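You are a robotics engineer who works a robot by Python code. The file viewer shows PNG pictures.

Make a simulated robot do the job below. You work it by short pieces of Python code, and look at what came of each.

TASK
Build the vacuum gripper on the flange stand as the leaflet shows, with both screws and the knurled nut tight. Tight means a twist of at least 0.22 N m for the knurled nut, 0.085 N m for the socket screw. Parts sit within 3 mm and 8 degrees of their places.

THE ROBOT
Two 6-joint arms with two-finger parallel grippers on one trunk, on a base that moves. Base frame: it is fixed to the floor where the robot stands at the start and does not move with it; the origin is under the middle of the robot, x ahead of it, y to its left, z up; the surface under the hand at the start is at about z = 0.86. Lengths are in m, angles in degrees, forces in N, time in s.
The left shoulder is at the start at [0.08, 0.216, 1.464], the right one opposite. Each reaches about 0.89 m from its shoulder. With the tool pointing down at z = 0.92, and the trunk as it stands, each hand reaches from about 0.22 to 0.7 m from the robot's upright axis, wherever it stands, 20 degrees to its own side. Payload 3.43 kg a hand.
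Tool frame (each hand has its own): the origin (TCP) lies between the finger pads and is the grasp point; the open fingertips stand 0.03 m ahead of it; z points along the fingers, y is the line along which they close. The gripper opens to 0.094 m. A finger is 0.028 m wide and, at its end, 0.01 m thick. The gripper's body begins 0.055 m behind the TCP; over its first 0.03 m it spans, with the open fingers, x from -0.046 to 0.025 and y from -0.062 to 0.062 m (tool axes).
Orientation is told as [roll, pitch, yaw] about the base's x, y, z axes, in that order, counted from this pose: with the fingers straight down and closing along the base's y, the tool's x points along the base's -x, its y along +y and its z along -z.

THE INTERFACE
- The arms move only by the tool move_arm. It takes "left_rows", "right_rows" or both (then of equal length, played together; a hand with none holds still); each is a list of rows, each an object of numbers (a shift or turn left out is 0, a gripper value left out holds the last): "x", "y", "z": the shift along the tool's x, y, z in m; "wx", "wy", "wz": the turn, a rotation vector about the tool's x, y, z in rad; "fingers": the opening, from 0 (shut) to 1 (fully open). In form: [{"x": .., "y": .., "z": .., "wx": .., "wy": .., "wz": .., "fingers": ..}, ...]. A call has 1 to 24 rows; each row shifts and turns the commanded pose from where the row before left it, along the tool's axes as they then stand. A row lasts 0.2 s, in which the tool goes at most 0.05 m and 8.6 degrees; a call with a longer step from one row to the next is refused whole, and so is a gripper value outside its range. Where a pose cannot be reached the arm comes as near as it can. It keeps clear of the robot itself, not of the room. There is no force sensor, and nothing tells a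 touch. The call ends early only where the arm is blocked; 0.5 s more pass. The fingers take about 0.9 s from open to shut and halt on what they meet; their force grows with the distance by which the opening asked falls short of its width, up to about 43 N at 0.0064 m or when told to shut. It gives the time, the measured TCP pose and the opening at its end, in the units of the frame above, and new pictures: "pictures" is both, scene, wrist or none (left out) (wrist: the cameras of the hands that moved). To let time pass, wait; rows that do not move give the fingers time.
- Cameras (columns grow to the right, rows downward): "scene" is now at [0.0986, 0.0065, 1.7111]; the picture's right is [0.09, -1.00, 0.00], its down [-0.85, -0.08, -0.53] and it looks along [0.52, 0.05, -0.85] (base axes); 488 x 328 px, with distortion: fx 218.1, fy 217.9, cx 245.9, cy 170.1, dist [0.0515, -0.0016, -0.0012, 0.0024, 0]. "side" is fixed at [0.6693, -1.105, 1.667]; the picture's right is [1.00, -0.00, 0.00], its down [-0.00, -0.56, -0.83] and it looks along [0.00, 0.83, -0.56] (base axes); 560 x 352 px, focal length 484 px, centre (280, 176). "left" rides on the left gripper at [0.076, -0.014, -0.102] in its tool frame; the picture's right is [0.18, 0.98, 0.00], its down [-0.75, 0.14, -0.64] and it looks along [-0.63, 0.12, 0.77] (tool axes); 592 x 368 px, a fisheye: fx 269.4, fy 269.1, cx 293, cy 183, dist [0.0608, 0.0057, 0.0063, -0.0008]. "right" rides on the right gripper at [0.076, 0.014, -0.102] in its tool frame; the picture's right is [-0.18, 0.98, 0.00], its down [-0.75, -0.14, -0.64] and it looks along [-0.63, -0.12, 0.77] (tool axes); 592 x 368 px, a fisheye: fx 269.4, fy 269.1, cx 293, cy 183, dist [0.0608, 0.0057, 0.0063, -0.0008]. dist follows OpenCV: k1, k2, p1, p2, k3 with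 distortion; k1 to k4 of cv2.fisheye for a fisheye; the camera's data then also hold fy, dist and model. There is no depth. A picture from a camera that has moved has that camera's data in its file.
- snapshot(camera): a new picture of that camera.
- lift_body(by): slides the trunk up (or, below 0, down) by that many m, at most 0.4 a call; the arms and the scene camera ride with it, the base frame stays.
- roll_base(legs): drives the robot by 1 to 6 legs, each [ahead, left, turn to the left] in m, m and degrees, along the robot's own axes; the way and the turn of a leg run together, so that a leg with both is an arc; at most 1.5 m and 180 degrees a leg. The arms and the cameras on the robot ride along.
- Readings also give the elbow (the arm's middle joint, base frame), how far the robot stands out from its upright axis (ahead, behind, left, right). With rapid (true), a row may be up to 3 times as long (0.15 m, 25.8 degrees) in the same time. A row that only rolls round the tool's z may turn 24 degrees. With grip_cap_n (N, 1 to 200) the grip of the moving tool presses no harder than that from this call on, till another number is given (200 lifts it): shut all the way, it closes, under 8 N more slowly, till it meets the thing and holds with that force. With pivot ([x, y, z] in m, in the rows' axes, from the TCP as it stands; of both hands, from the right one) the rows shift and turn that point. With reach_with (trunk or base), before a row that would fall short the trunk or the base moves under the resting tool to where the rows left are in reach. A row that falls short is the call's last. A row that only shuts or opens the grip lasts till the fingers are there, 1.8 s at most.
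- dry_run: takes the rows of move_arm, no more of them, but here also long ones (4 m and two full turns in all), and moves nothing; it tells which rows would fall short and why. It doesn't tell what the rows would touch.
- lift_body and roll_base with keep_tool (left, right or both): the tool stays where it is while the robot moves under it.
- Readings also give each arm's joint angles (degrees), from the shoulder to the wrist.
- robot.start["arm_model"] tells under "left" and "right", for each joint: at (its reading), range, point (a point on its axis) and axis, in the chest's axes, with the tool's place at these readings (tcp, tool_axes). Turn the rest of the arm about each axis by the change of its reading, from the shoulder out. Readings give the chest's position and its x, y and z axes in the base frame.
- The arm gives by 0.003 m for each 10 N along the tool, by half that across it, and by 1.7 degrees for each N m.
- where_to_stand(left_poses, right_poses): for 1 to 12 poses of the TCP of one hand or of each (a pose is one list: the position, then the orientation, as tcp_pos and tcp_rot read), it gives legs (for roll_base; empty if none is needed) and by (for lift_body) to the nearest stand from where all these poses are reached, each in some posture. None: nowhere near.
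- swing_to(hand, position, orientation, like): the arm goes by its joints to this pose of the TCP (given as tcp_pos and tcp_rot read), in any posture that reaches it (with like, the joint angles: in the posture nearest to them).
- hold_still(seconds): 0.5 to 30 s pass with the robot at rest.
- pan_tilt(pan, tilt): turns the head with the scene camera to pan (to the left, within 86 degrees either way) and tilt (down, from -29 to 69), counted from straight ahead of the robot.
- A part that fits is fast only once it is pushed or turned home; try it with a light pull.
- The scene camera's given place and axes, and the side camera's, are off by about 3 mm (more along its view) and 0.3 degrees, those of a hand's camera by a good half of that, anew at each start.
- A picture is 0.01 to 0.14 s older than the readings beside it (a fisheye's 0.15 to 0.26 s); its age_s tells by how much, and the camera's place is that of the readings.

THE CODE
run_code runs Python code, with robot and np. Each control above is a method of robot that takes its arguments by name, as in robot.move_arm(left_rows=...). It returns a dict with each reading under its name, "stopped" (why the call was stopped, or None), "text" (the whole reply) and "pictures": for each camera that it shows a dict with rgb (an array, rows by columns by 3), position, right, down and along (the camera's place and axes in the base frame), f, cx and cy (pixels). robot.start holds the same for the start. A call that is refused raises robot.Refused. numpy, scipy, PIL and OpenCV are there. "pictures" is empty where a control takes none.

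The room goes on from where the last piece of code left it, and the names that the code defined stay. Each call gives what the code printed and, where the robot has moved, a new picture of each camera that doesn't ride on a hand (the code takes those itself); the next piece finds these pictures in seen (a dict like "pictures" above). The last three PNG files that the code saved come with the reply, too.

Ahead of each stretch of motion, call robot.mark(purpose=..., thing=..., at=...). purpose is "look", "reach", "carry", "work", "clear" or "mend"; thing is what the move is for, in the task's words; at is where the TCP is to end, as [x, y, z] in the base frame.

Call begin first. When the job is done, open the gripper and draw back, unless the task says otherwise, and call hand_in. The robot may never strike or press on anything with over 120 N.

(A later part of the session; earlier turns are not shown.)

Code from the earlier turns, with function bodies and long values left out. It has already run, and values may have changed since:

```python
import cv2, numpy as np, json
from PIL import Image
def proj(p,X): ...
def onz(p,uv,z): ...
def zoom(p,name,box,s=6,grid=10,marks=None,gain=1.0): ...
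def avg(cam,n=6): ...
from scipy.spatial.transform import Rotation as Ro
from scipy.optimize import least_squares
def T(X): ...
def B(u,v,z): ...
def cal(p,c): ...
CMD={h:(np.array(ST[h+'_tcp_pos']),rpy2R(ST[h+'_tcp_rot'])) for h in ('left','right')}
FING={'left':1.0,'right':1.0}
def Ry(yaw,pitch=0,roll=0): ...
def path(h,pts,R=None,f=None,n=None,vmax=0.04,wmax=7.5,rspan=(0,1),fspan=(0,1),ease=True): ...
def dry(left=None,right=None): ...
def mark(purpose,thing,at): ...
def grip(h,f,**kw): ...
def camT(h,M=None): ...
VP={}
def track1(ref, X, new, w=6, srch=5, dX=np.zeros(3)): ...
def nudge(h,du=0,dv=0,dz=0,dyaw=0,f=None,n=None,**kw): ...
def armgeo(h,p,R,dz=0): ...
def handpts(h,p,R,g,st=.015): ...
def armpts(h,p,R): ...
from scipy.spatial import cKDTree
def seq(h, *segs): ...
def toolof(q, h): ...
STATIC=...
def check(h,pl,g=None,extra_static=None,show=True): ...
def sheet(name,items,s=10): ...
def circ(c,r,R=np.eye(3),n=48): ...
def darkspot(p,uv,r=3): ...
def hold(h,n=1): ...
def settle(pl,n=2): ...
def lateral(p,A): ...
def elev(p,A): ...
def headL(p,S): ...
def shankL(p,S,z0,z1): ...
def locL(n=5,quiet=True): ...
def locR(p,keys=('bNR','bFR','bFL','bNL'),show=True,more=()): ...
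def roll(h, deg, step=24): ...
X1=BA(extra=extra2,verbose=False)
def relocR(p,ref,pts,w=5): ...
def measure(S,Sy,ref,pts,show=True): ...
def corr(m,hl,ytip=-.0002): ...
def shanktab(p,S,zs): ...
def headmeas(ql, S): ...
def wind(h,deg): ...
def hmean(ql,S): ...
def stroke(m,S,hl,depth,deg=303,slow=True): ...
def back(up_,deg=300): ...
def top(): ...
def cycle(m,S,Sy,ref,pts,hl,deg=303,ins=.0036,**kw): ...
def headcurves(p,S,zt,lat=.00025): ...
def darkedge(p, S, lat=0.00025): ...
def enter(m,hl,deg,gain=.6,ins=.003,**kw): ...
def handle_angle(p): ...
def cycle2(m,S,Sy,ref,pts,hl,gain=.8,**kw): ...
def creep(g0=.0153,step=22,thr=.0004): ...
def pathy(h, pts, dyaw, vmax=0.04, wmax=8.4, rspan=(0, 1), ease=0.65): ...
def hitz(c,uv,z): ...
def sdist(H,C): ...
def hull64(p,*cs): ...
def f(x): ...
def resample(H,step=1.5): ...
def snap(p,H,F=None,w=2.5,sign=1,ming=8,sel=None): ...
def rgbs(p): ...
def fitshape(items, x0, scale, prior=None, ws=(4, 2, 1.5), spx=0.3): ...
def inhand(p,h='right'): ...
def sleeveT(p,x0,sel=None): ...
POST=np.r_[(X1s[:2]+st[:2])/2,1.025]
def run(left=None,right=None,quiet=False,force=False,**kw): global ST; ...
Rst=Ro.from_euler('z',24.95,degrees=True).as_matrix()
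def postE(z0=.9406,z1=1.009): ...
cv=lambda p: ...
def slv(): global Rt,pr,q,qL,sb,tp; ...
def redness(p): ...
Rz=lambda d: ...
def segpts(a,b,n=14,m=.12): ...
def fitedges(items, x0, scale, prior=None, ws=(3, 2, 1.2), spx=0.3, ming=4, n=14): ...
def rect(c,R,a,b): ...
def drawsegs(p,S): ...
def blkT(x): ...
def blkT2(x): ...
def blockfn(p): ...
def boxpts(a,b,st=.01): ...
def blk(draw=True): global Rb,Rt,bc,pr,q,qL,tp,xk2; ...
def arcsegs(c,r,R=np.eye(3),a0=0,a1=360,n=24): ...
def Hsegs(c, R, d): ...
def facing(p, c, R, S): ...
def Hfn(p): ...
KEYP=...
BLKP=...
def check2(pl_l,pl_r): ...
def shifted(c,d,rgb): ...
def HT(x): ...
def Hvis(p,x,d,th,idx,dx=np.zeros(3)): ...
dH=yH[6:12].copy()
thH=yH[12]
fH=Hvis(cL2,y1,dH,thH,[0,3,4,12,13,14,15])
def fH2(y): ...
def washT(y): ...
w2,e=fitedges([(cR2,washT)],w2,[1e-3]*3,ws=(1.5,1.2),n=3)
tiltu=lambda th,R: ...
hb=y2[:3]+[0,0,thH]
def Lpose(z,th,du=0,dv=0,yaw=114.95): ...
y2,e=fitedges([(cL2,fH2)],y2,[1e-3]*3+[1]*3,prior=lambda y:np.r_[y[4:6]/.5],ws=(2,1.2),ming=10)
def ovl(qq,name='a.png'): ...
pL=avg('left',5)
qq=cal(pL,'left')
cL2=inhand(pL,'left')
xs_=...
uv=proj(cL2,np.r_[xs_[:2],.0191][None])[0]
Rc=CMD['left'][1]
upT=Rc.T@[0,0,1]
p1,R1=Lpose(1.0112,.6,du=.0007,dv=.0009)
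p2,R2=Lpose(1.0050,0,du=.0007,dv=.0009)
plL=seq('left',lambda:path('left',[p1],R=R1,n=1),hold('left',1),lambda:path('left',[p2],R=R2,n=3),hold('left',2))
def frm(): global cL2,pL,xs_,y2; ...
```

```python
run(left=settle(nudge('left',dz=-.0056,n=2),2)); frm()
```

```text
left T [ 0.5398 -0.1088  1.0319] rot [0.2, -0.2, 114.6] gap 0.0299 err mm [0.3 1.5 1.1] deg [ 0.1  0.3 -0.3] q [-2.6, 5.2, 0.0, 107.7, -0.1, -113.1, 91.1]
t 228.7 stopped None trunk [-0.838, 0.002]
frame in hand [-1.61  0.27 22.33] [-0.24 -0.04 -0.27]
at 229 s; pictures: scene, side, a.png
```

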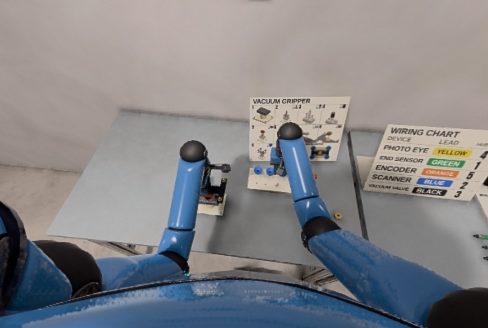

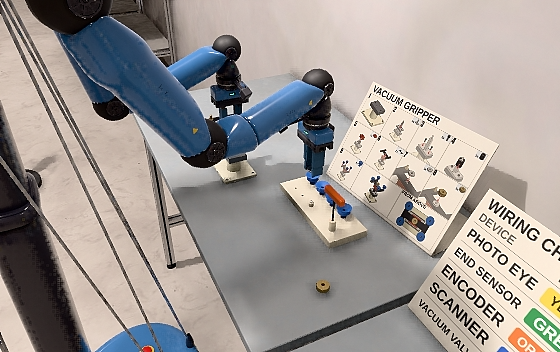

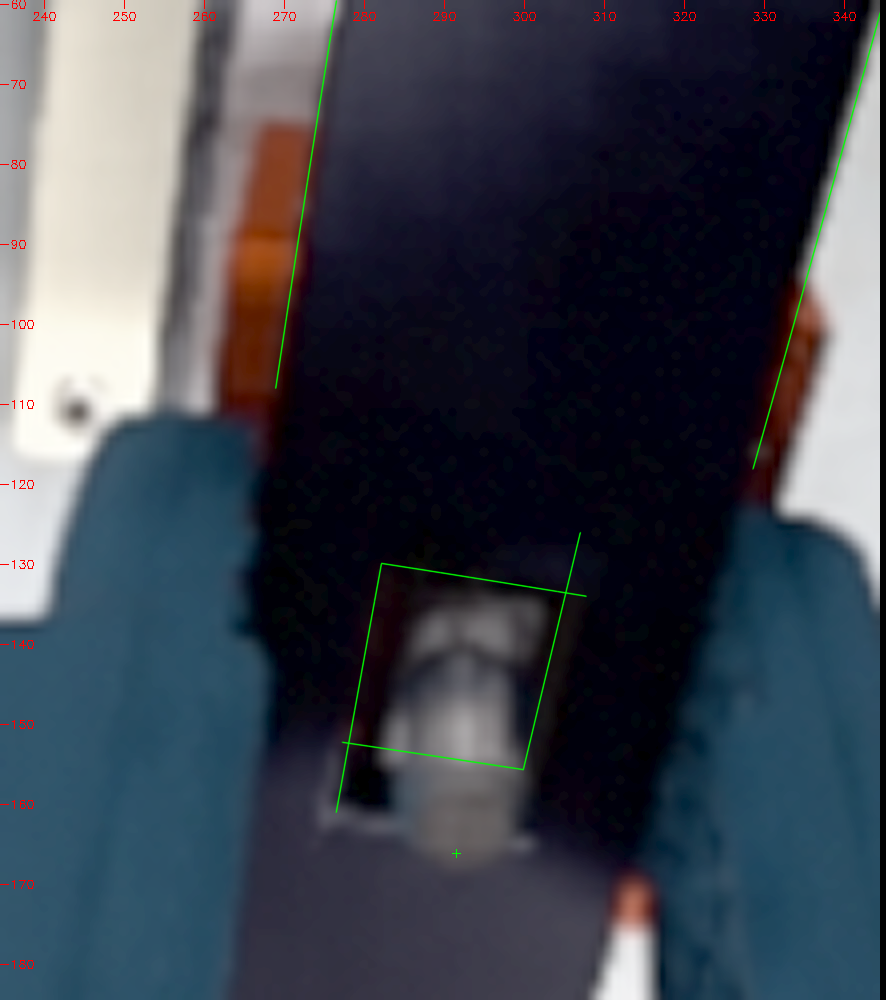

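```python
ZF=1.0095
FRW=np.r_[POST[:2],0]+np.vstack([boxpts((-.015,-.0523,1.0005),(.015,.0523,ZF),.005),boxpts((-.0511,.0523,1.0005),(.0511,.0734,1.024),.005),boxpts((-.0511,-.0734,1.0005),(.0511,-.0523,1.024),.005)])@Rst.T
BARB={k:np.r_[POST[:2],1.0235]+Rst@[a*.0405,b*.0628,0] for k,a,b in (('NL',-1,1),('FL',1,1),('NR',-1,-1),('FR',1,-1))}
CUPW=np.vstack([circ(b+[0,0,z],.018,n=16) for b in BARB.values() for z in (0,.012,.022)])
obs_=[FRW,BLKP,CUPW]+STATIC
RH=[handpts('right',np.r_[POST[:2],1.043],Ry(y),.05,.015) for y in range(0,360,30)]+[handpts('right',BARB[k]+[0,0,z],Ry(115),.055,.015) for k in ('NL','FL') for z in (.03,.06)]
kO=cKDTree(np.vstack(obs_)); kR=cKDTree(np.vstack(RH))
def camat(h,p,R):
    c=dict(camT(h)); c['position']=p+R@c['position']
    for k in ('right','down','along'): c[k]=R@np.array(c[k])
    return c
tg=np.array([POST,np.r_[POST[:2],1.01],np.r_[POST[:2],1.05]]+[b+[0,0,z] for b in BARB.values() for z in (-.012,.03)])
def cost(x,show=False):
    p=B(*x[:3]); R=Ry(x[3],x[4],x[5]); a=armgeo('left',p,R)
    if a is None: return 1e3
    c=camat('left',p,R); uv=proj(c,tg); hp=handpts('left',p,R,.03,.015); d=POST-c['position']; dT=T(d)
    az=np.degrees(np.arctan2(dT[1],dT[0])); el=np.degrees(np.arctan2(-dT[2],np.hypot(*dT[:2])))
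    dO=kO.query(hp)[0].min(); dR=min(kR.query(hp)[0].min(),kR.query(armpts('left',p,R))[0].min()-.05); rr=np.hypot(uv[:,0]-293,uv[:,1]-183)
    pen=np.maximum(0,uv[:,0]-175).sum()+np.maximum(0,12-uv[:,0]).sum()+np.maximum(0,10-uv[:,1]).sum()+np.maximum(0,uv[:,1]-200).sum()+np.maximum(0,rr-305).sum()
    J=np.linalg.norm(d)*100+pen*.2+max(0,.03-dO)*1e3+max(0,.035-dR)*1e3+max(0,a['j6']-111)+max(0,.885-hp[:,2].min())*1e3+((el-12)/6)**2+((az+40)/12)**2+((x[5]+30)/20)**2+(x[4]/15)**2
    if show: print('cam',T(c['position']),'dist %.3f az %.0f el %.0f dO %.3f dR %.3f j6 %.0f pen %.1f'%(np.linalg.norm(d),az,el,dO,dR,a['j6'],pen),np.round(uv).tolist())
    return J
from scipy.optimize import minimize
sc=np.array([.01,.01,.01,5,5,5]); x0=np.array([.4927,.0149,.936,51,2,-29]); cost(x0,True)
best=None
for s0 in ([0,1,2,0,0,-2],[-2,2,3,2,0,-3],[0,3,4,-2,1,-4]):
    r_=minimize(lambda z:cost(x0+z*sc),s0,method='Nelder-Mead',options=dict(maxfev=700,initial_simplex=np.vstack([s0,np.array(s0)+np.eye(6)*1.5])))
    print(round(r_.fun,1),np.round(x0+r_.x*sc,3)); cost(x0+r_.x*sc,True)
    if best is None or r_.fun<best[0]: best=(r_.fun,x0+r_.x*sc)
```

```text
cam [0.4127 0.0166 1.0323] dist 0.178 az -45 el 2 dO 0.015 dR 0.020 j6 98 pen 980.9 [[-14.0, 122.0], [13.0, 111.0], [-60.0, 143.0], [52.0, 149.0], [-66.0, 212.0], [72.0, 234.0], [10.0, 277.0], [-28.0, -13.0], [-112.0, 4.0], [-8.0, 95.0], [-65.0, 118.0]]
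24.7 [  0.49    0.036   0.99   42.944 -10.38  -39.343]
cam [0.3897 0.0594 1.0606] dist 0.228 az -49 el 9 dO 0.030 dR 0.035 j6 105 pen 2.1 [[104.0, 97.0], [121.0, 88.0], [74.0, 112.0], [155.0, 97.0], [85.0, 134.0], [166.0, 172.0], [121.0, 202.0], [82.0, 10.0], [30.0, 29.0], [100.0, 85.0], [62.0, 104.0]]
24.2 [  0.481   0.038   0.992  44.132  -4.736 -39.828]
cam [0.3864 0.0619 1.0708] dist 0.234 az -48 el 11 dO 0.030 dR 0.035 j6 109 pen 0.0 [[106.0, 96.0], [124.0, 90.0], [76.0, 108.0], [160.0, 100.0], [90.0, 128.0], [161.0, 175.0], [115.0, 200.0], [92.0, 10.0], [40.0, 23.0], [101.0, 85.0], [62.0, 100.0]]
24.2 [  0.475   0.038   0.992  45.664  -4.418 -39.528]
cam [0.3804 0.0592 1.0713] dist 0.236 az -47 el 11 dO 0.032 dR 0.035 j6 108 pen 0.0 [[104.0, 97.0], [122.0, 90.0], [74.0, 109.0], [158.0, 104.0], [90.0, 131.0], [158.0, 175.0], [112.0, 200.0], [91.0, 10.0], [39.0, 23.0], [99.0, 84.0], [59.0, 99.0]]
at 229 s; pictures: none, as the robot has not moved
```

```python
pr=avg('right',6); cR2=inhand(pr,'right')
def washM(y):
    R=Ro.from_euler('y',y[5],degrees=True).as_matrix(); t=y[:3]; b=t+R[:,2]*y[3]
    return arcsegs(t,.014,R,a0=135,a1=225,n=8)+arcsegs(b,.014,R,a0=-50,a1=50,n=8)+arcsegs(t,.014,R,a0=-50,a1=50,n=8)+arcsegs(t,y[4],R,a0=-70,a1=70,n=6)+arcsegs(b,y[4],R,a0=115,a1=245,n=6)
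w3,e=fitedges([(cR2,washM)],np.r_[w2,.004,.0043,0],[1e-3]*5+[1],prior=lambda y:np.r_[y[5]/1.],ws=(1.5,1.2),n=3); print(np.round(w3[:5]*1e3,2),w3[5])
sheet('a.png',[(cR2,np.array([255,110,330,175]),drawsegs(cR2,washM(w3)),1.2)],12)
OBS=(B(.485,.037,.991),Ry(43.5,-7,-39.6)); cost([.485,.037,.991,43.5,-7,-39.6],True)
sv=FING['left']; FING['left']=.45
pa_,Ra_=Lpose(1.036,6.5,du=.002)
plL=seq('left',lambda:path('left',[pa_],R=Ra_,n=4,ease=False),lambda:path('left',[B(.532,-.06,1.068),B(.505,.015,1.04),OBS[0]],R=OBS[1],rspan=(0.05,1),wmax=8),hold('left',1))
o=check('left',plL,extra_static=[FRW,BLKP]); FING['left']=sv
wb=w3[:3]+[0,0,w3[3]]
def Wpose(z,du=0,dv=0,yaw=25.5): R=Ry(yaw); return np.r_[POST[:2],z]+B(du,dv,0)-R@wb,R
pw,Rw=Wpose(1.0295)
plR=[(*CMD['right'],None)]*3+settle(path('right',[B(.635,-.33,1.05),B(.57,-.20,1.07),pw+B(.002,-.012,.011),pw],R=Rw,n=len(plL)-4),2)
check('right',plR,g=.028,extra_static=[FRW,BLKP,KEYP]); check2(plL,plR); dry(left=plL+plL[-1:],right=plR)
```

```text
[ 1.99 -0.   19.74  4.59  4.66] 3.222565030055623
cam [0.3882 0.0609 1.0667] dist 0.231 az -49 el 10 dO 0.029 dR 0.035 j6 107 pen 1.3 [[105.0, 96.0], [123.0, 89.0], [75.0, 110.0], [158.0, 99.0], [88.0, 130.0], [163.0, 174.0], [117.0, 201.0], [88.0, 10.0], [36.0, 25.0], [101.0, 85.0], [61.0, 102.0]]
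[[  0.539  -0.111   1.04  114.95    0.136   0.005 112.94    0.45 ]
 [  0.538  -0.111   1.049 114.951   0.14    0.01  113.097   0.44 ]
 [  0.538  -0.111   1.058 114.952   0.144   0.013 113.23    0.43 ]
 [  0.537  -0.111   1.067 114.954   0.145   0.016 113.34    0.42 ]
 [  0.537  -0.104   1.067 114.954   0.152   0.016 113.396   0.419]
 [  0.537  -0.094   1.068 112.247   0.163   0.016 112.262   0.416]
 [  0.535  -0.081   1.068 107.276   0.178   0.01  110.282   0.41 ]
 [  0.533  -0.067   1.068 101.407   0.197   0.006 108.279   0.405]
 [  0.53   -0.051   1.068  94.855   0.221   0.004 106.537   0.402]
 [  0.525  -0.033   1.064  87.853   0.25    0.001 105.066   0.404]
 [  0.519  -0.015   1.058  80.646   0.282   0.013 104.192   0.412]
 [  0.513   0.001   1.05   73.479   0.303   0.01  104.075   0.423]
 [  0.506   0.013   1.042  66.592   0.316   0.011 104.6     0.437]
 [  0.5     0.021   1.032  60.203   0.326   0.01  105.358   0.453]
 [  0.495   0.028   1.02   54.516   0.334   0.014 105.964   0.47 ]
 [  0.491   0.033   1.008  49.716   0.336   0.018 106.448   0.486]
 [  0.487   0.036   0.998  45.983   0.339   0.021 106.812   0.5  ]
 [  0.485   0.037   0.991  43.5     0.34    0.024 107.05    0.509]
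 [  0.485   0.037   0.991  43.5     0.34    0.024 107.05    0.509]]
[[  0.653  -0.392   1.019  25.5     0.133   0.038 102.593   0.575]
 [  0.653  -0.392   1.019  25.5     0.133   0.038 102.593   0.575]
 [  0.653  -0.392   1.019  25.5     0.133   0.038 102.593   0.575]
 [  0.651  -0.383   1.024  25.5     0.124   0.046 103.453   0.573]
 [  0.648  -0.37    1.032  25.5     0.11    0.059 104.675   0.57 ]
 [  0.643  -0.354   1.041  25.5     0.093   0.077 106.051   0.566]
 [  0.637  -0.335   1.049  25.5     0.073   0.097 107.237   0.564]
 [  0.628  -0.313   1.054  25.5     0.051   0.101 108.06    0.562]
 [  0.617  -0.29    1.059  25.5     0.026   0.076 108.892   0.56 ]
 [  0.604  -0.266   1.064  25.5     0.006   0.051 109.579   0.559]
 [  0.59   -0.241   1.068  25.5     0.001   0.029 109.934   0.559]
 [  0.577  -0.216   1.07   25.5     0.001   0.016 109.8     0.562]
 [  0.567  -0.192   1.07   25.5    -0.014   0.016 109.09    0.568]
 [  0.557  -0.167   1.069  25.5    -0.038   0.015 107.956   0.577]
 [  0.549  -0.146   1.068  25.5    -0.048   0.012 106.568   0.586]
 [  0.544  -0.129   1.066  25.5    -0.06    0.01  105.127   0.595]
 [  0.542  -0.117   1.062  25.5    -0.068   0.006 103.539   0.603]
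 [  0.541  -0.11    1.054  25.5    -0.077   0.005 101.525   0.611]
 [  0.541  -0.11    1.054  25.5    -0.077   0.005 101.525   0.611]
 [  0.541  -0.11    1.054  25.5    -0.077   0.005 101.525   0.611]]
hand to hand [0.136 0.14  0.144 0.137 0.13  0.125 0.12  0.116 0.114 0.116 0.12  0.121 0.107 0.089 0.075 0.067 0.062 0.056 0.056 0.056]
every row is in reach
at 229 s; pictures: scene, side, a.png
```

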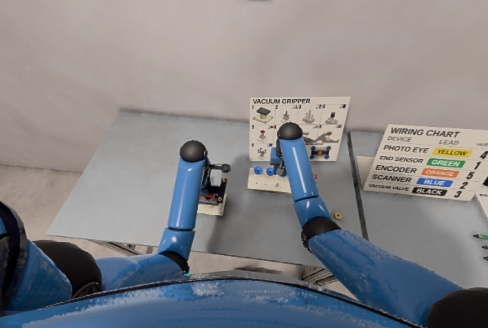

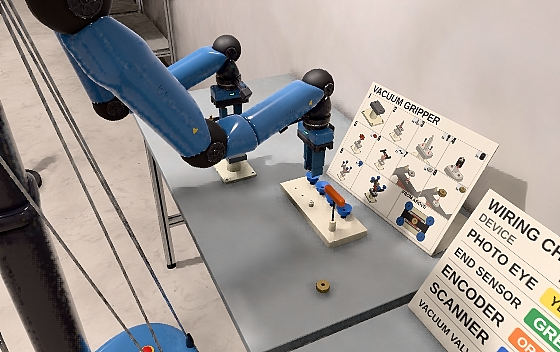

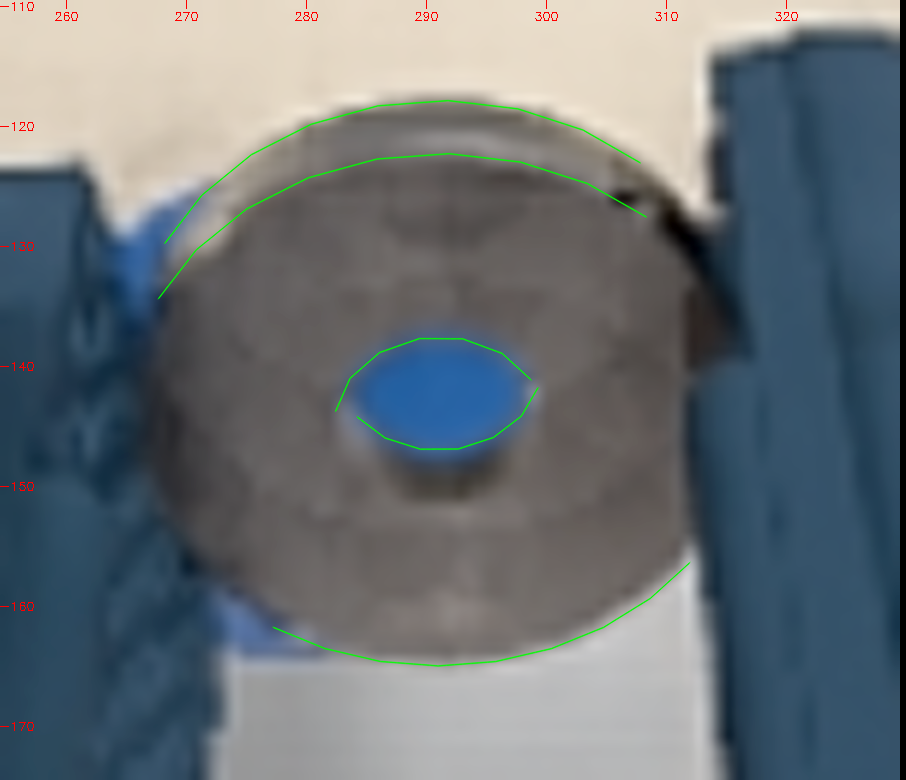

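```python
sv=FING['left']; FING['left']=.45
plL=seq('left',lambda:path('left',[pa_],R=Ra_,n=4,ease=False),lambda:path('left',[B(.536,-.085,1.076),B(.528,-.03,1.087),B(.50,.035,1.055),OBS[0]+B(0,.004,.02),OBS[0]],R=OBS[1],rspan=(0.0,1),wmax=8),hold('left',1))
o=check('left',plL,extra_static=[FRW,BLKP]); FING['left']=sv
wb=np.array([.0002,-.0002,.027])
pw,Rw=Wpose(1.0305)
plR=[(*CMD['right'],None)]*2+settle(path('right',[B(.635,-.33,1.05),B(.57,-.20,1.072),pw+B(.002,-.012,.011),pw],R=Rw,n=len(plL)-3),2)
check('right',plR,g=.028,extra_static=[FRW,BLKP,KEYP],show=False); check2(plL,plR); dry(left=plL+plL[-1:],right=plR)
```

```text
[[  0.539  -0.111   1.04  114.95    0.136   0.005 112.94    0.45 ]
 [  0.538  -0.111   1.049 114.951   0.14    0.01  113.097   0.44 ]
 [  0.538  -0.111   1.058 114.952   0.144   0.013 113.23    0.43 ]
 [  0.537  -0.111   1.067 114.954   0.145   0.016 113.34    0.42 ]
 [  0.537  -0.104   1.07  112.492   0.154   0.017 112.748   0.415]
 [  0.537  -0.093   1.074 108.795   0.166   0.02  111.901   0.408]
 [  0.535  -0.078   1.078 104.052   0.184   0.016 110.884   0.402]
 [  0.534  -0.061   1.082  98.46    0.208   0.019 110.083   0.396]
 [  0.531  -0.041   1.086  92.228   0.236   0.022 109.575   0.393]
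 [  0.526  -0.022   1.086  85.577   0.267   0.025 109.157   0.395]
 [  0.519   0.001   1.08   78.738   0.301   0.035 108.777   0.404]
 [  0.51    0.021   1.07   71.943   0.321   0.038 108.671   0.419]
 [  0.502   0.034   1.058  65.413   0.334   0.036 108.788   0.435]
 [  0.494   0.038   1.044  59.355   0.335   0.03  108.725   0.451]
 [  0.487   0.041   1.026  53.959   0.336   0.026 108.283   0.469]
 [  0.485   0.041   1.01   49.403   0.338   0.026 107.815   0.487]
 [  0.485   0.039   0.999  45.859   0.339   0.024 107.398   0.5  ]
 [  0.485   0.037   0.991  43.5     0.34    0.024 107.05    0.509]
 [  0.485   0.037   0.991  43.5     0.34    0.024 107.05    0.509]]
rows 20 min other hand -0.073 static 0.005; j6 max 110 D max 0.608
hand to hand [0.136 0.14  0.136 0.125 0.119 0.113 0.11  0.11  0.112 0.117 0.126 0.131 0.119 0.1   0.085 0.075 0.066 0.057 0.057 0.057]
every row is in reach
at 229 s; pictures: scene, side
```

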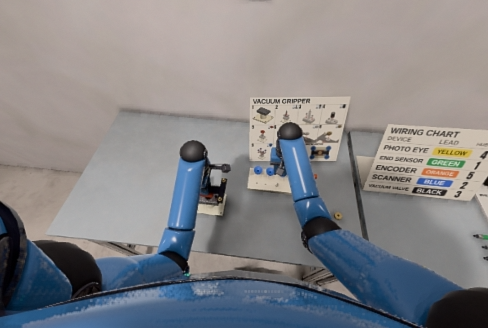

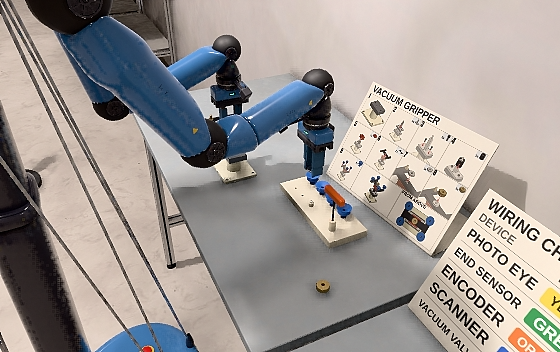

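```python
mark('clear','H frame',OBS[0])
grip('left',.45,quiet=True)
mark('carry','washer',pw-[0,0,.018])
run(left=plL,right=plR)
pL=avg('left',6); pr=avg('right',6)
Image.fromarray(cv2.resize(pL['rgb'],None,fx=2,fy=2,interpolation=cv2.INTER_CUBIC)).save('a.png')
Image.fromarray(cv2.resize(pr['rgb'],None,fx=2,fy=2,interpolation=cv2.INTER_CUBIC)).save('b.png')
zoom(pL,'c.png',(50,20,200,180),7,gain=1.3)
```

```text
left T [0.4844 0.0366 0.991 ] rot [-39.7, -6.8, 43.5] gap 0.0418 err mm [-0.6 -0.4  0. ] deg [-0.2  0.1 -0. ] q [43.5, 1.4, 0.0, 96.0, 40.0, -107.1, -19.7]
right T [ 0.5376 -0.1095  1.059 ] rot [0.1, 0.3, 25.9] gap 0.0272 err mm [-1.2 -0.1  1.5] deg [-0.   0.3  0.4] q [-48.0, 35.5, 0.0, 66.7, 0.3, -102.3, 48.2]
t 233.7 stopped None trunk [-0.838, 0.002]
at 234 s; pictures: scene, side, a.png, b.png, c.png
```

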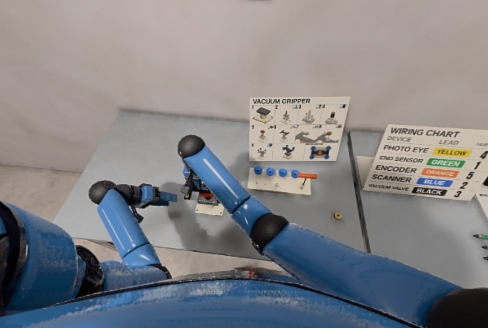

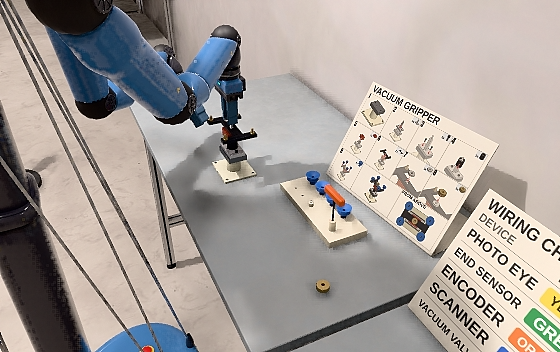

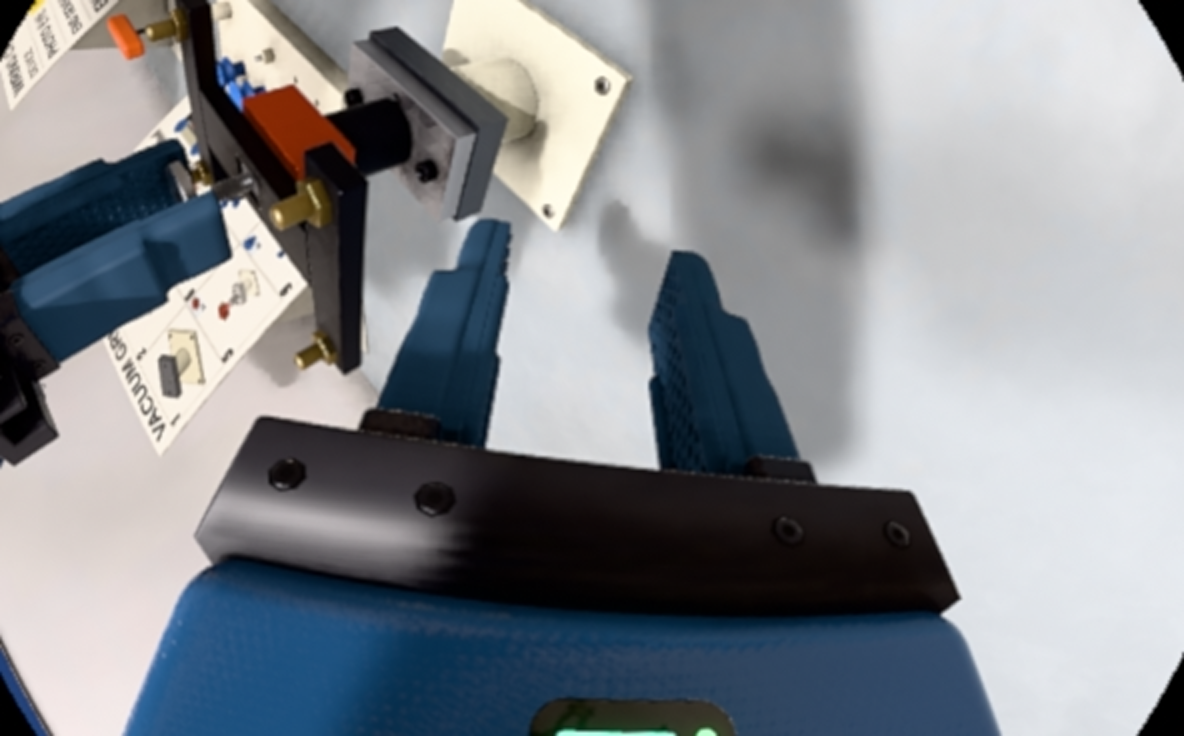

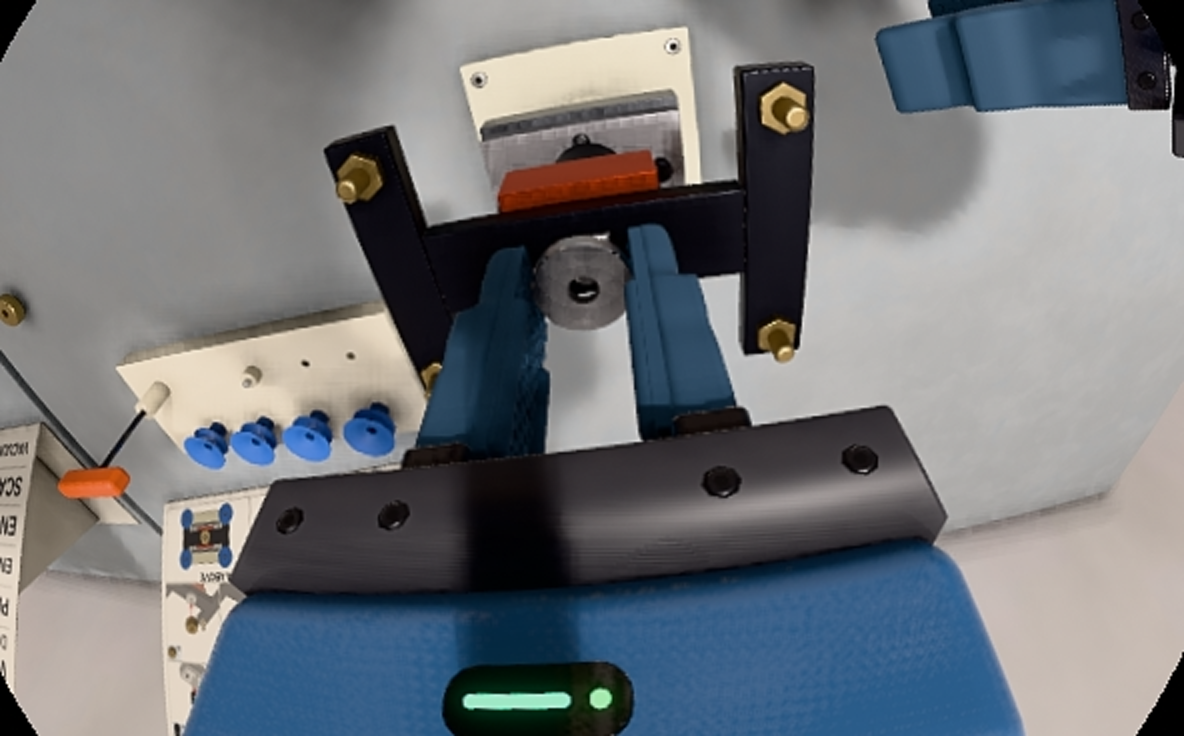

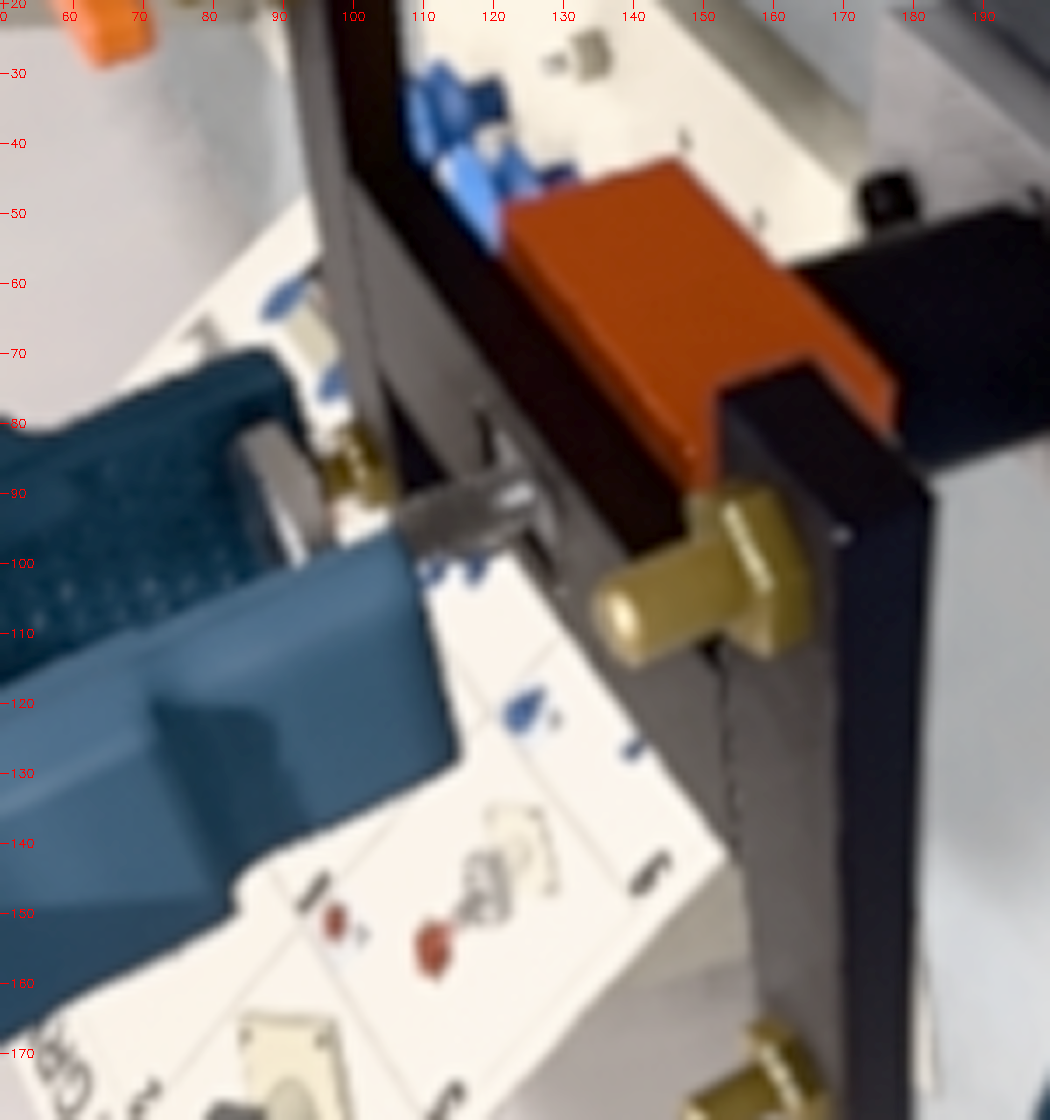

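```python
qR0=cal(pr,'right'); qL0=cal(pL,'left')
def mv(p,d,X):  # the scene as a camera shifted by d would see it
    return p['position']+Ro.from_rotvec(-d[3:]).apply(np.asarray(X)-p['position']-d[:3])
def movedcam(p,d):
    o=dict(p); R=Ro.from_rotvec(d[3:]).as_matrix(); o['position']=p['position']+d[:3]
    for k in ('right','down','along'): o[k]=R@np.array(p[k])
    return o
def frameW(x): return x[:3],Rz(x[3])@Ro.from_euler('xy',x[4:6],degrees=True).as_matrix()
xf0=np.r_[POST[:2],ZF,114.8,0,0]
c_,R=frameW(xf0); S=Hsegs(c_,R,dH)
def lab(p,S,name,box,s,gain=1.6,extra=[]):
    sheet(name,[(p,np.array(box),drawsegs(p,S)+extra,gain)],s); a=np.array(Image.open(name))
    for i,(u_,v_) in enumerate(S):
        m=(proj(p,np.array([(u_+v_)/2]))[0]-box[:2])*s; cv2.putText(a,str(i),(int(m[0]),int(m[1])),0,.5,(255,255,0),1)
    Image.fromarray(a).save(name)
lab(qR0,S,'a.png',(150,10,420,210),5,extra=[proj(qR0,b[None]) for b in BARB.values()])
lab(qL0,S,'b.png',(50,0,210,200),6,extra=[proj(qL0,b[None]) for b in BARB.values()])
print(np.array(facing(qR0,c_,R,S))*1,np.array(facing(qL0,c_,R,S))*1)
```

```text
[1 1 0 0 1 0 1 0 0 1 1 1 0 1 1 0] [0 1 1 0 0 0 1 0 0 1 1 1 0 1 1 0]
at 234 s; pictures: a.png, b.png
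```

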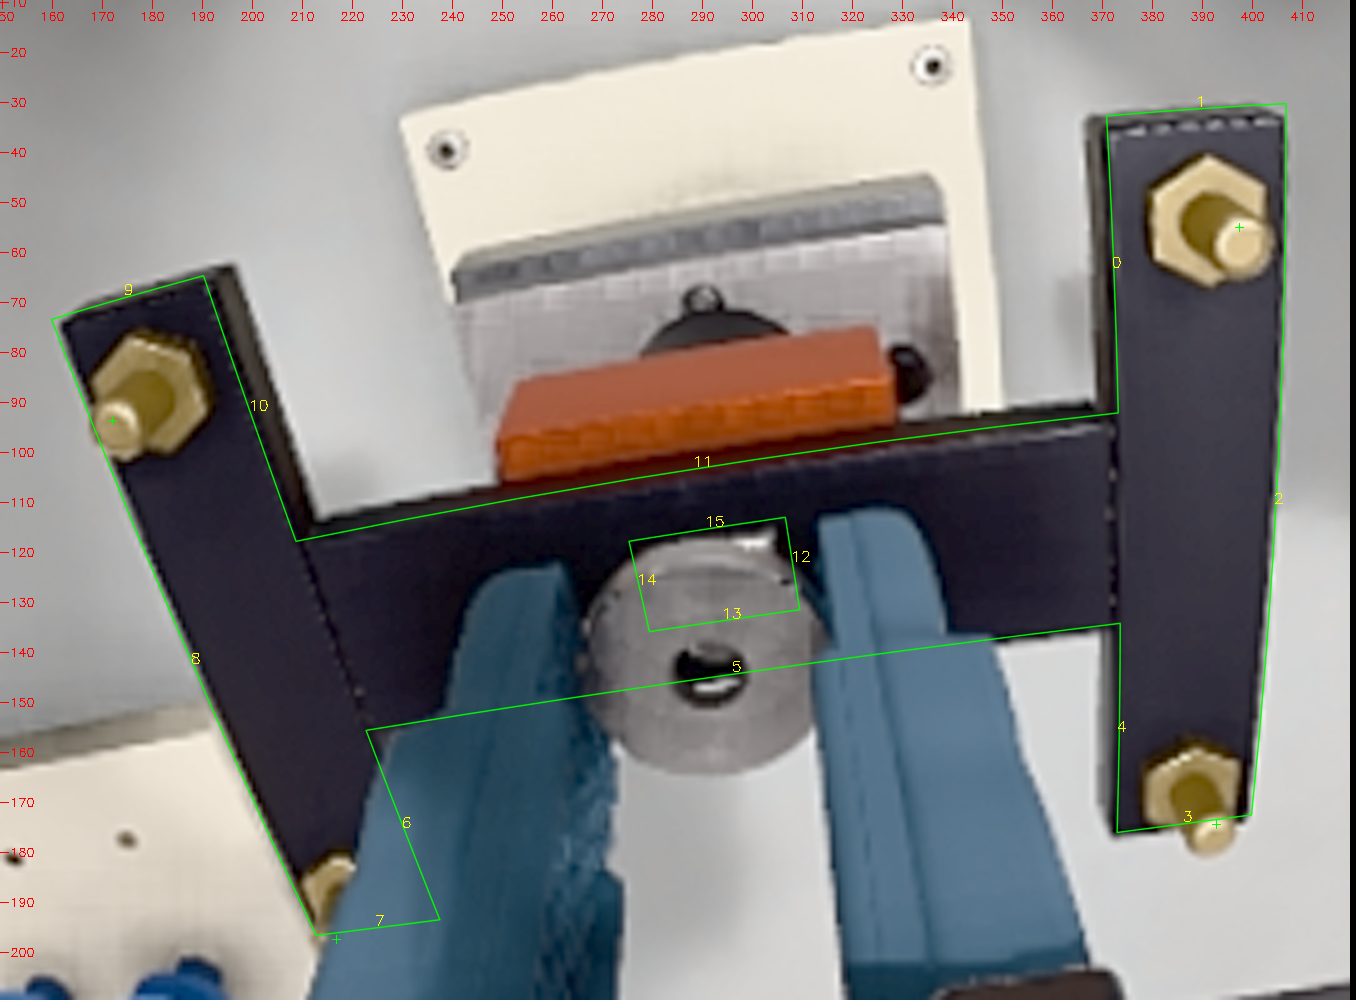

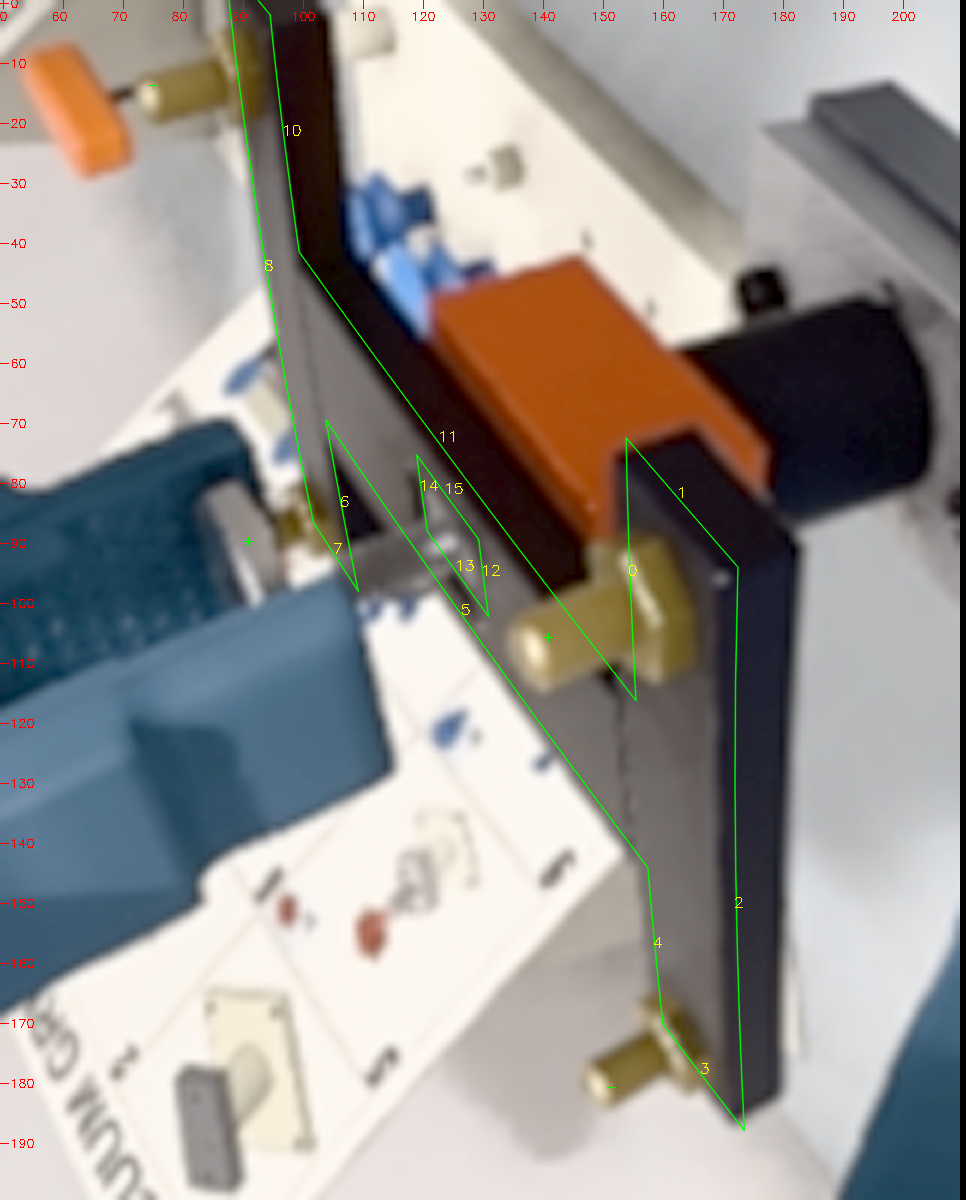

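```python
def part(s,a,b): return (s[0]+(s[1]-s[0])*a,s[0]+(s[1]-s[0])*b)
def low(s,R,t): return (s[0]-R[:,2]*t,s[1]-R[:,2]*t)
def barbs(x):
    c_,R=frameW(x); return {k:c_+R@np.array([sa*x[6],sb_*x[7],x[8]]) for k,sa,sb_ in (('NL',1,1),('FL',1,-1),('NR',-1,1),('FR',-1,-1))}
def dims(x): return np.r_[x[9:12],.015,dH[4:6]]
def segR(x):
    c_,R=frameW(x); S=Hsegs(c_,R,dims(x)); t=x[12]
    return [low(part(S[0],0,.9),R,t),low(S[1],R,t),part(S[2],0,.85),low(part(S[4],0,.9),R,t),part(S[5],.03,.15),part(S[8],.2,.7),low(S[9],R,t),low(part(S[10],0,.9),R,t),low(part(S[11],0,.2),R,t),low(part(S[11],.85,1),R,t),part(S[11],0,1)]
def segL(x):
    c_,R=frameW(x); S=Hsegs(c_,R,dims(x)); t=x[12]
    return [low(part(S[2],0,.8),R,t),low(part(S[2],.1,1),R,t),S[2],part(S[5],0,.4),part(S[8],.45,.8),low(part(S[10],.3,1),R,t),part(S[10],.3,1),part(S[11],0,.6),low(part(S[1],.6,1),R,t),part(S[4],.3,1)]
PR_={'NL':(397.8,60.4),'NR':(172.8,96.0),'FL':(391.2,176.6)}; PL_={'NL':(138.1,108.1),'FL':(149.3,180.3),'NR':(74.3,15.6)}
BRr={'bNR':darkspot(qR0,(238.6,39.6)) if 0 else (238.6,39.6),'bNL':(336.0,22.8)}; BLl={'bNL':(301.2,42.2),'bFL':(273.8,105.2)}
def pri(x):
    b=barbs(x); cr=movedcam(qR0,x[13:19]); cl=movedcam(qL0,x[19:25]); r=[]
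    for k,uv in PR_.items(): r+=list((proj(cr,b[k][None])[0]-uv)/.15)
    for k,uv in PL_.items(): r+=list((proj(cl,b[k][None])[0]-uv)/.2)
    for k,uv in BRr.items(): r+=list((proj(cr,X1[k][None])[0]-uv)/.7)
    for k,uv in BLl.items(): r+=list((proj(cl,X1[k][None])[0]-uv)/.7)
    return np.r_[r,x[13:16]/.001,x[16:19]/.002,x[19:22]/.001,x[22:25]/.002,x[4:6]/.3,(x[:2]-POST[:2])/.0005,(x[2]-ZF)/.001,(x[9:12]-dH[:3])/.0003]
x0=np.r_[xf0,.0628,.0405,.0145,dH[:3],thH,np.zeros(12)]; scl=[1e-3]*3+[1]*3+[1e-3]*7+[1e-3]*12
x1=least_squares(lambda x:np.r_[pri(x),(x[12]-thH)/.001,(x[3]-114.8)/1],x0,x_scale=scl).x
items=[(qR0,lambda x:[(mv(qR0,x[13:19],a),mv(qR0,x[13:19],b)) for a,b in segR(x)]),(qL0,lambda x:[(mv(qL0,x[19:25],a),mv(qL0,x[19:25],b)) for a,b in segL(x)])]
xF,e=fitedges(items,x1,scl,prior=pri,ws=(2,1.5,1.2),spx=.5,ming=5,n=10)
print(T(xF[:3]),np.round(xF[3:6],2),np.round(xF[6:13]*1e3,2),'camR',np.round(xF[13:19]*1e3,1),'camL',np.round(xF[19:25]*1e3,1)); print(e); print(np.round(pri(xF)[:20],1))
qR=movedcam(qR0,xF[13:19]); qL=movedcam(qL0,xF[19:25]); VP['right50']=qR; VP['left50']=qL
BARB=barbs(xF); print({k:T(v).tolist() for k,v in BARB.items()})
tp,Rt=toolof(qR,'right'); wbw=tp+Rt@wb; print('tool',T(tp),'washer bottom',T(wbw))
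sheet('a.png',[(qL,np.array([70,60,150,125]),drawsegs(qL,segL(xF))+[proj(qL,circ(wbw+[0,0,z],.014)) for z in (0,.004)]+[proj(qL,circ(np.r_[xF[:2],z],.004)) for z in (1.010,1.025)],1.4),(qL,np.array([70,60,150,125]),[],1.4)],10)
```

```text
[ 0.5393 -0.1103  1.0103] [114.67   0.19  -0.21] [62.66 39.68 14.25 51.54 72.94 51.16  9.12] camR [-0.4 -0.7  0.4 -0.2 -2.4  2.4] camL [-0.4  0.8  0.2 -0.6  0.6 -2.1]
[(0, 0, 10, -0.07), (0, 1, 10, 0.03), (0, 2, 10, 0.25), (0, 3, 10, 0.23), (0, 4, 10, -0.45), (0, 5, 10, -0.02), (0, 6, 10, -0.19), (0, 7, 10, 0.06), (0, 8, 10, -0.12), (0, 9, 10, 0.1), (0, 10, 6, 0.41), (1, 0, 10, -0.09), (1, 1, 9, -0.15), (1, 2, 6, -0.4), (1, 3, 10, 0.03), (1, 4, 10, -0.12), (1, 5, 10, -0.06), (1, 6, 10, -0.02), (1, 7, 10, -0.49), (1, 8, 5, 0.55), (1, 9, 10, -0.38)]
[-0.4 -4.3  0.6  0.3  4.8 -4.7 -0.7 -0.2 -0.2  0.2 -0.6  0.2  0.7 -0.1 -0.   0.1 -1.7 -0.1 -1.2 -0.3]
{'NL': [0.5005679625374951, -0.047130534103135356, 1.0249364837286787], 'FL': [0.5799153755907343, -0.04827708898944613, 1.0246728005654149], 'NR': [0.4987558003303493, -0.17243336383821667, 1.0244669373723274], 'FR': [0.5781032133835885, -0.1735799187245275, 1.0242032542090636]}
tool [ 0.5368 -0.1102  1.0604] washer bottom [ 0.5365 -0.1104  1.0334]
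at 234 s; pictures: a.png
```

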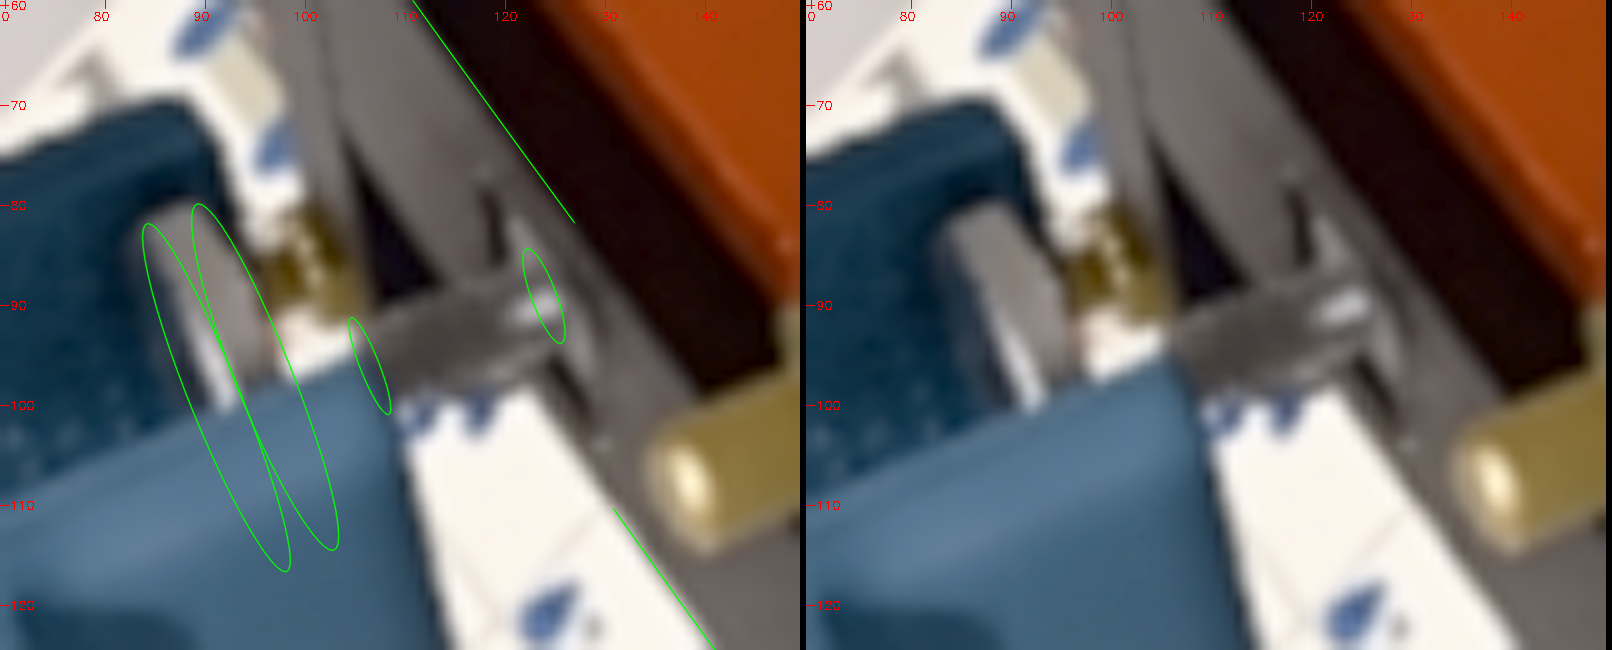

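```python
STUD=np.r_[xF[:2]*.7+POST[:2]*.3,1.0255]; print(T(STUD))
run(right=settle(nudge('right',du=.0023,dv=.0002,dz=-.0064,n=2),2))
RP50=[BARB[k] for k in ('NL','NR','FL')]+[onz(qR,np.array(uv),X1[k][2])[0] for k,uv in BRr.items()]
c_,R=frameW(xF); S=Hsegs(c_,R,dims(xF)); RP50+=[S[1][0],S[1][1],S[9][0],S[9][1],S[3][1],S[0][0],S[10][1]]
LP50=[BARB[k] for k in ('NL','NR','FL')]+[onz(qL,np.array(uv),X1[k][2])[0] for k,uv in BLl.items()]+[S[1][0],S[1][1],S[2][1]]
def locL2(n=5,pts=None):
    # the left hand stands still: keep its located camera, mend only a shift of the picture
    p=avg('left',n); o=dict(VP['left50']); o['rgb']=p['rgb']; d=[]
    for Xk in (pts or LP50):
        uv,sc=track1(VP['left50'],Xk,o,5,2)
        if sc>.9: d.append(uv-proj(o,Xk[None])[0])
    d=np.median(d,0); o['cx']=o['cx']+d[0]; o['cy']=o['cy']+d[1]
    if np.abs(d).max()>.15: print('left picture shift',np.round(d,2))
    return o
def wsh():
    global pr,qR,qL,tp,Rt,wbw
    pr=avg('right',6); qL=locL2(6); qR,n_,r_=relocR(pr,VP['right50'],RP50); tp,Rt=toolof(qR,'right'); wbw=tp+Rt@wb
    print(n_,r_,'tool',T(tp),'washer bottom',T(wbw),'off mm',np.round(T(wbw-STUD)*1e3,2))
    cv=lambda q:[proj(q,circ(wbw+[0,0,z],.014)) for z in (0,.004)]+[proj(q,circ(np.r_[STUD[:2],1.0255],.00327))]
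    sheet('a.png',[(qL,np.array([75,65,145,125]),cv(qL),1.4),(qR,np.array([260,110,325,170]),cv(qR)+[proj(qR,circ(wbw+[0,0,.004],.0043))],1.4)],11)
    sheet('b.png',[(qL,np.array([75,65,145,125]),[],1.4),(qR,np.array([260,110,325,170]),[],1.4)],11)
wsh()
```

```text
[ 0.5391 -0.1101  1.0255]
right T [ 0.5403 -0.1102  1.0518] rot [0.1, 0.3, 25.9] gap 0.0272 err mm [-0.8 -1.   0.7] deg [-0.   0.3  0.4] q [-47.8, 35.9, 0.0, 64.8, 0.3, -100.9, 48.1]
t 234.6 stopped None trunk [-0.838, 0.002]
left picture shift [ 0.2  -0.59]
12 0.3 tool [ 0.5393 -0.1088  1.0538] washer bottom [ 0.539  -0.109   1.0268] off mm [-0.04  1.13  1.29]
at 235 s; pictures: scene, side, a.png, b.png
```

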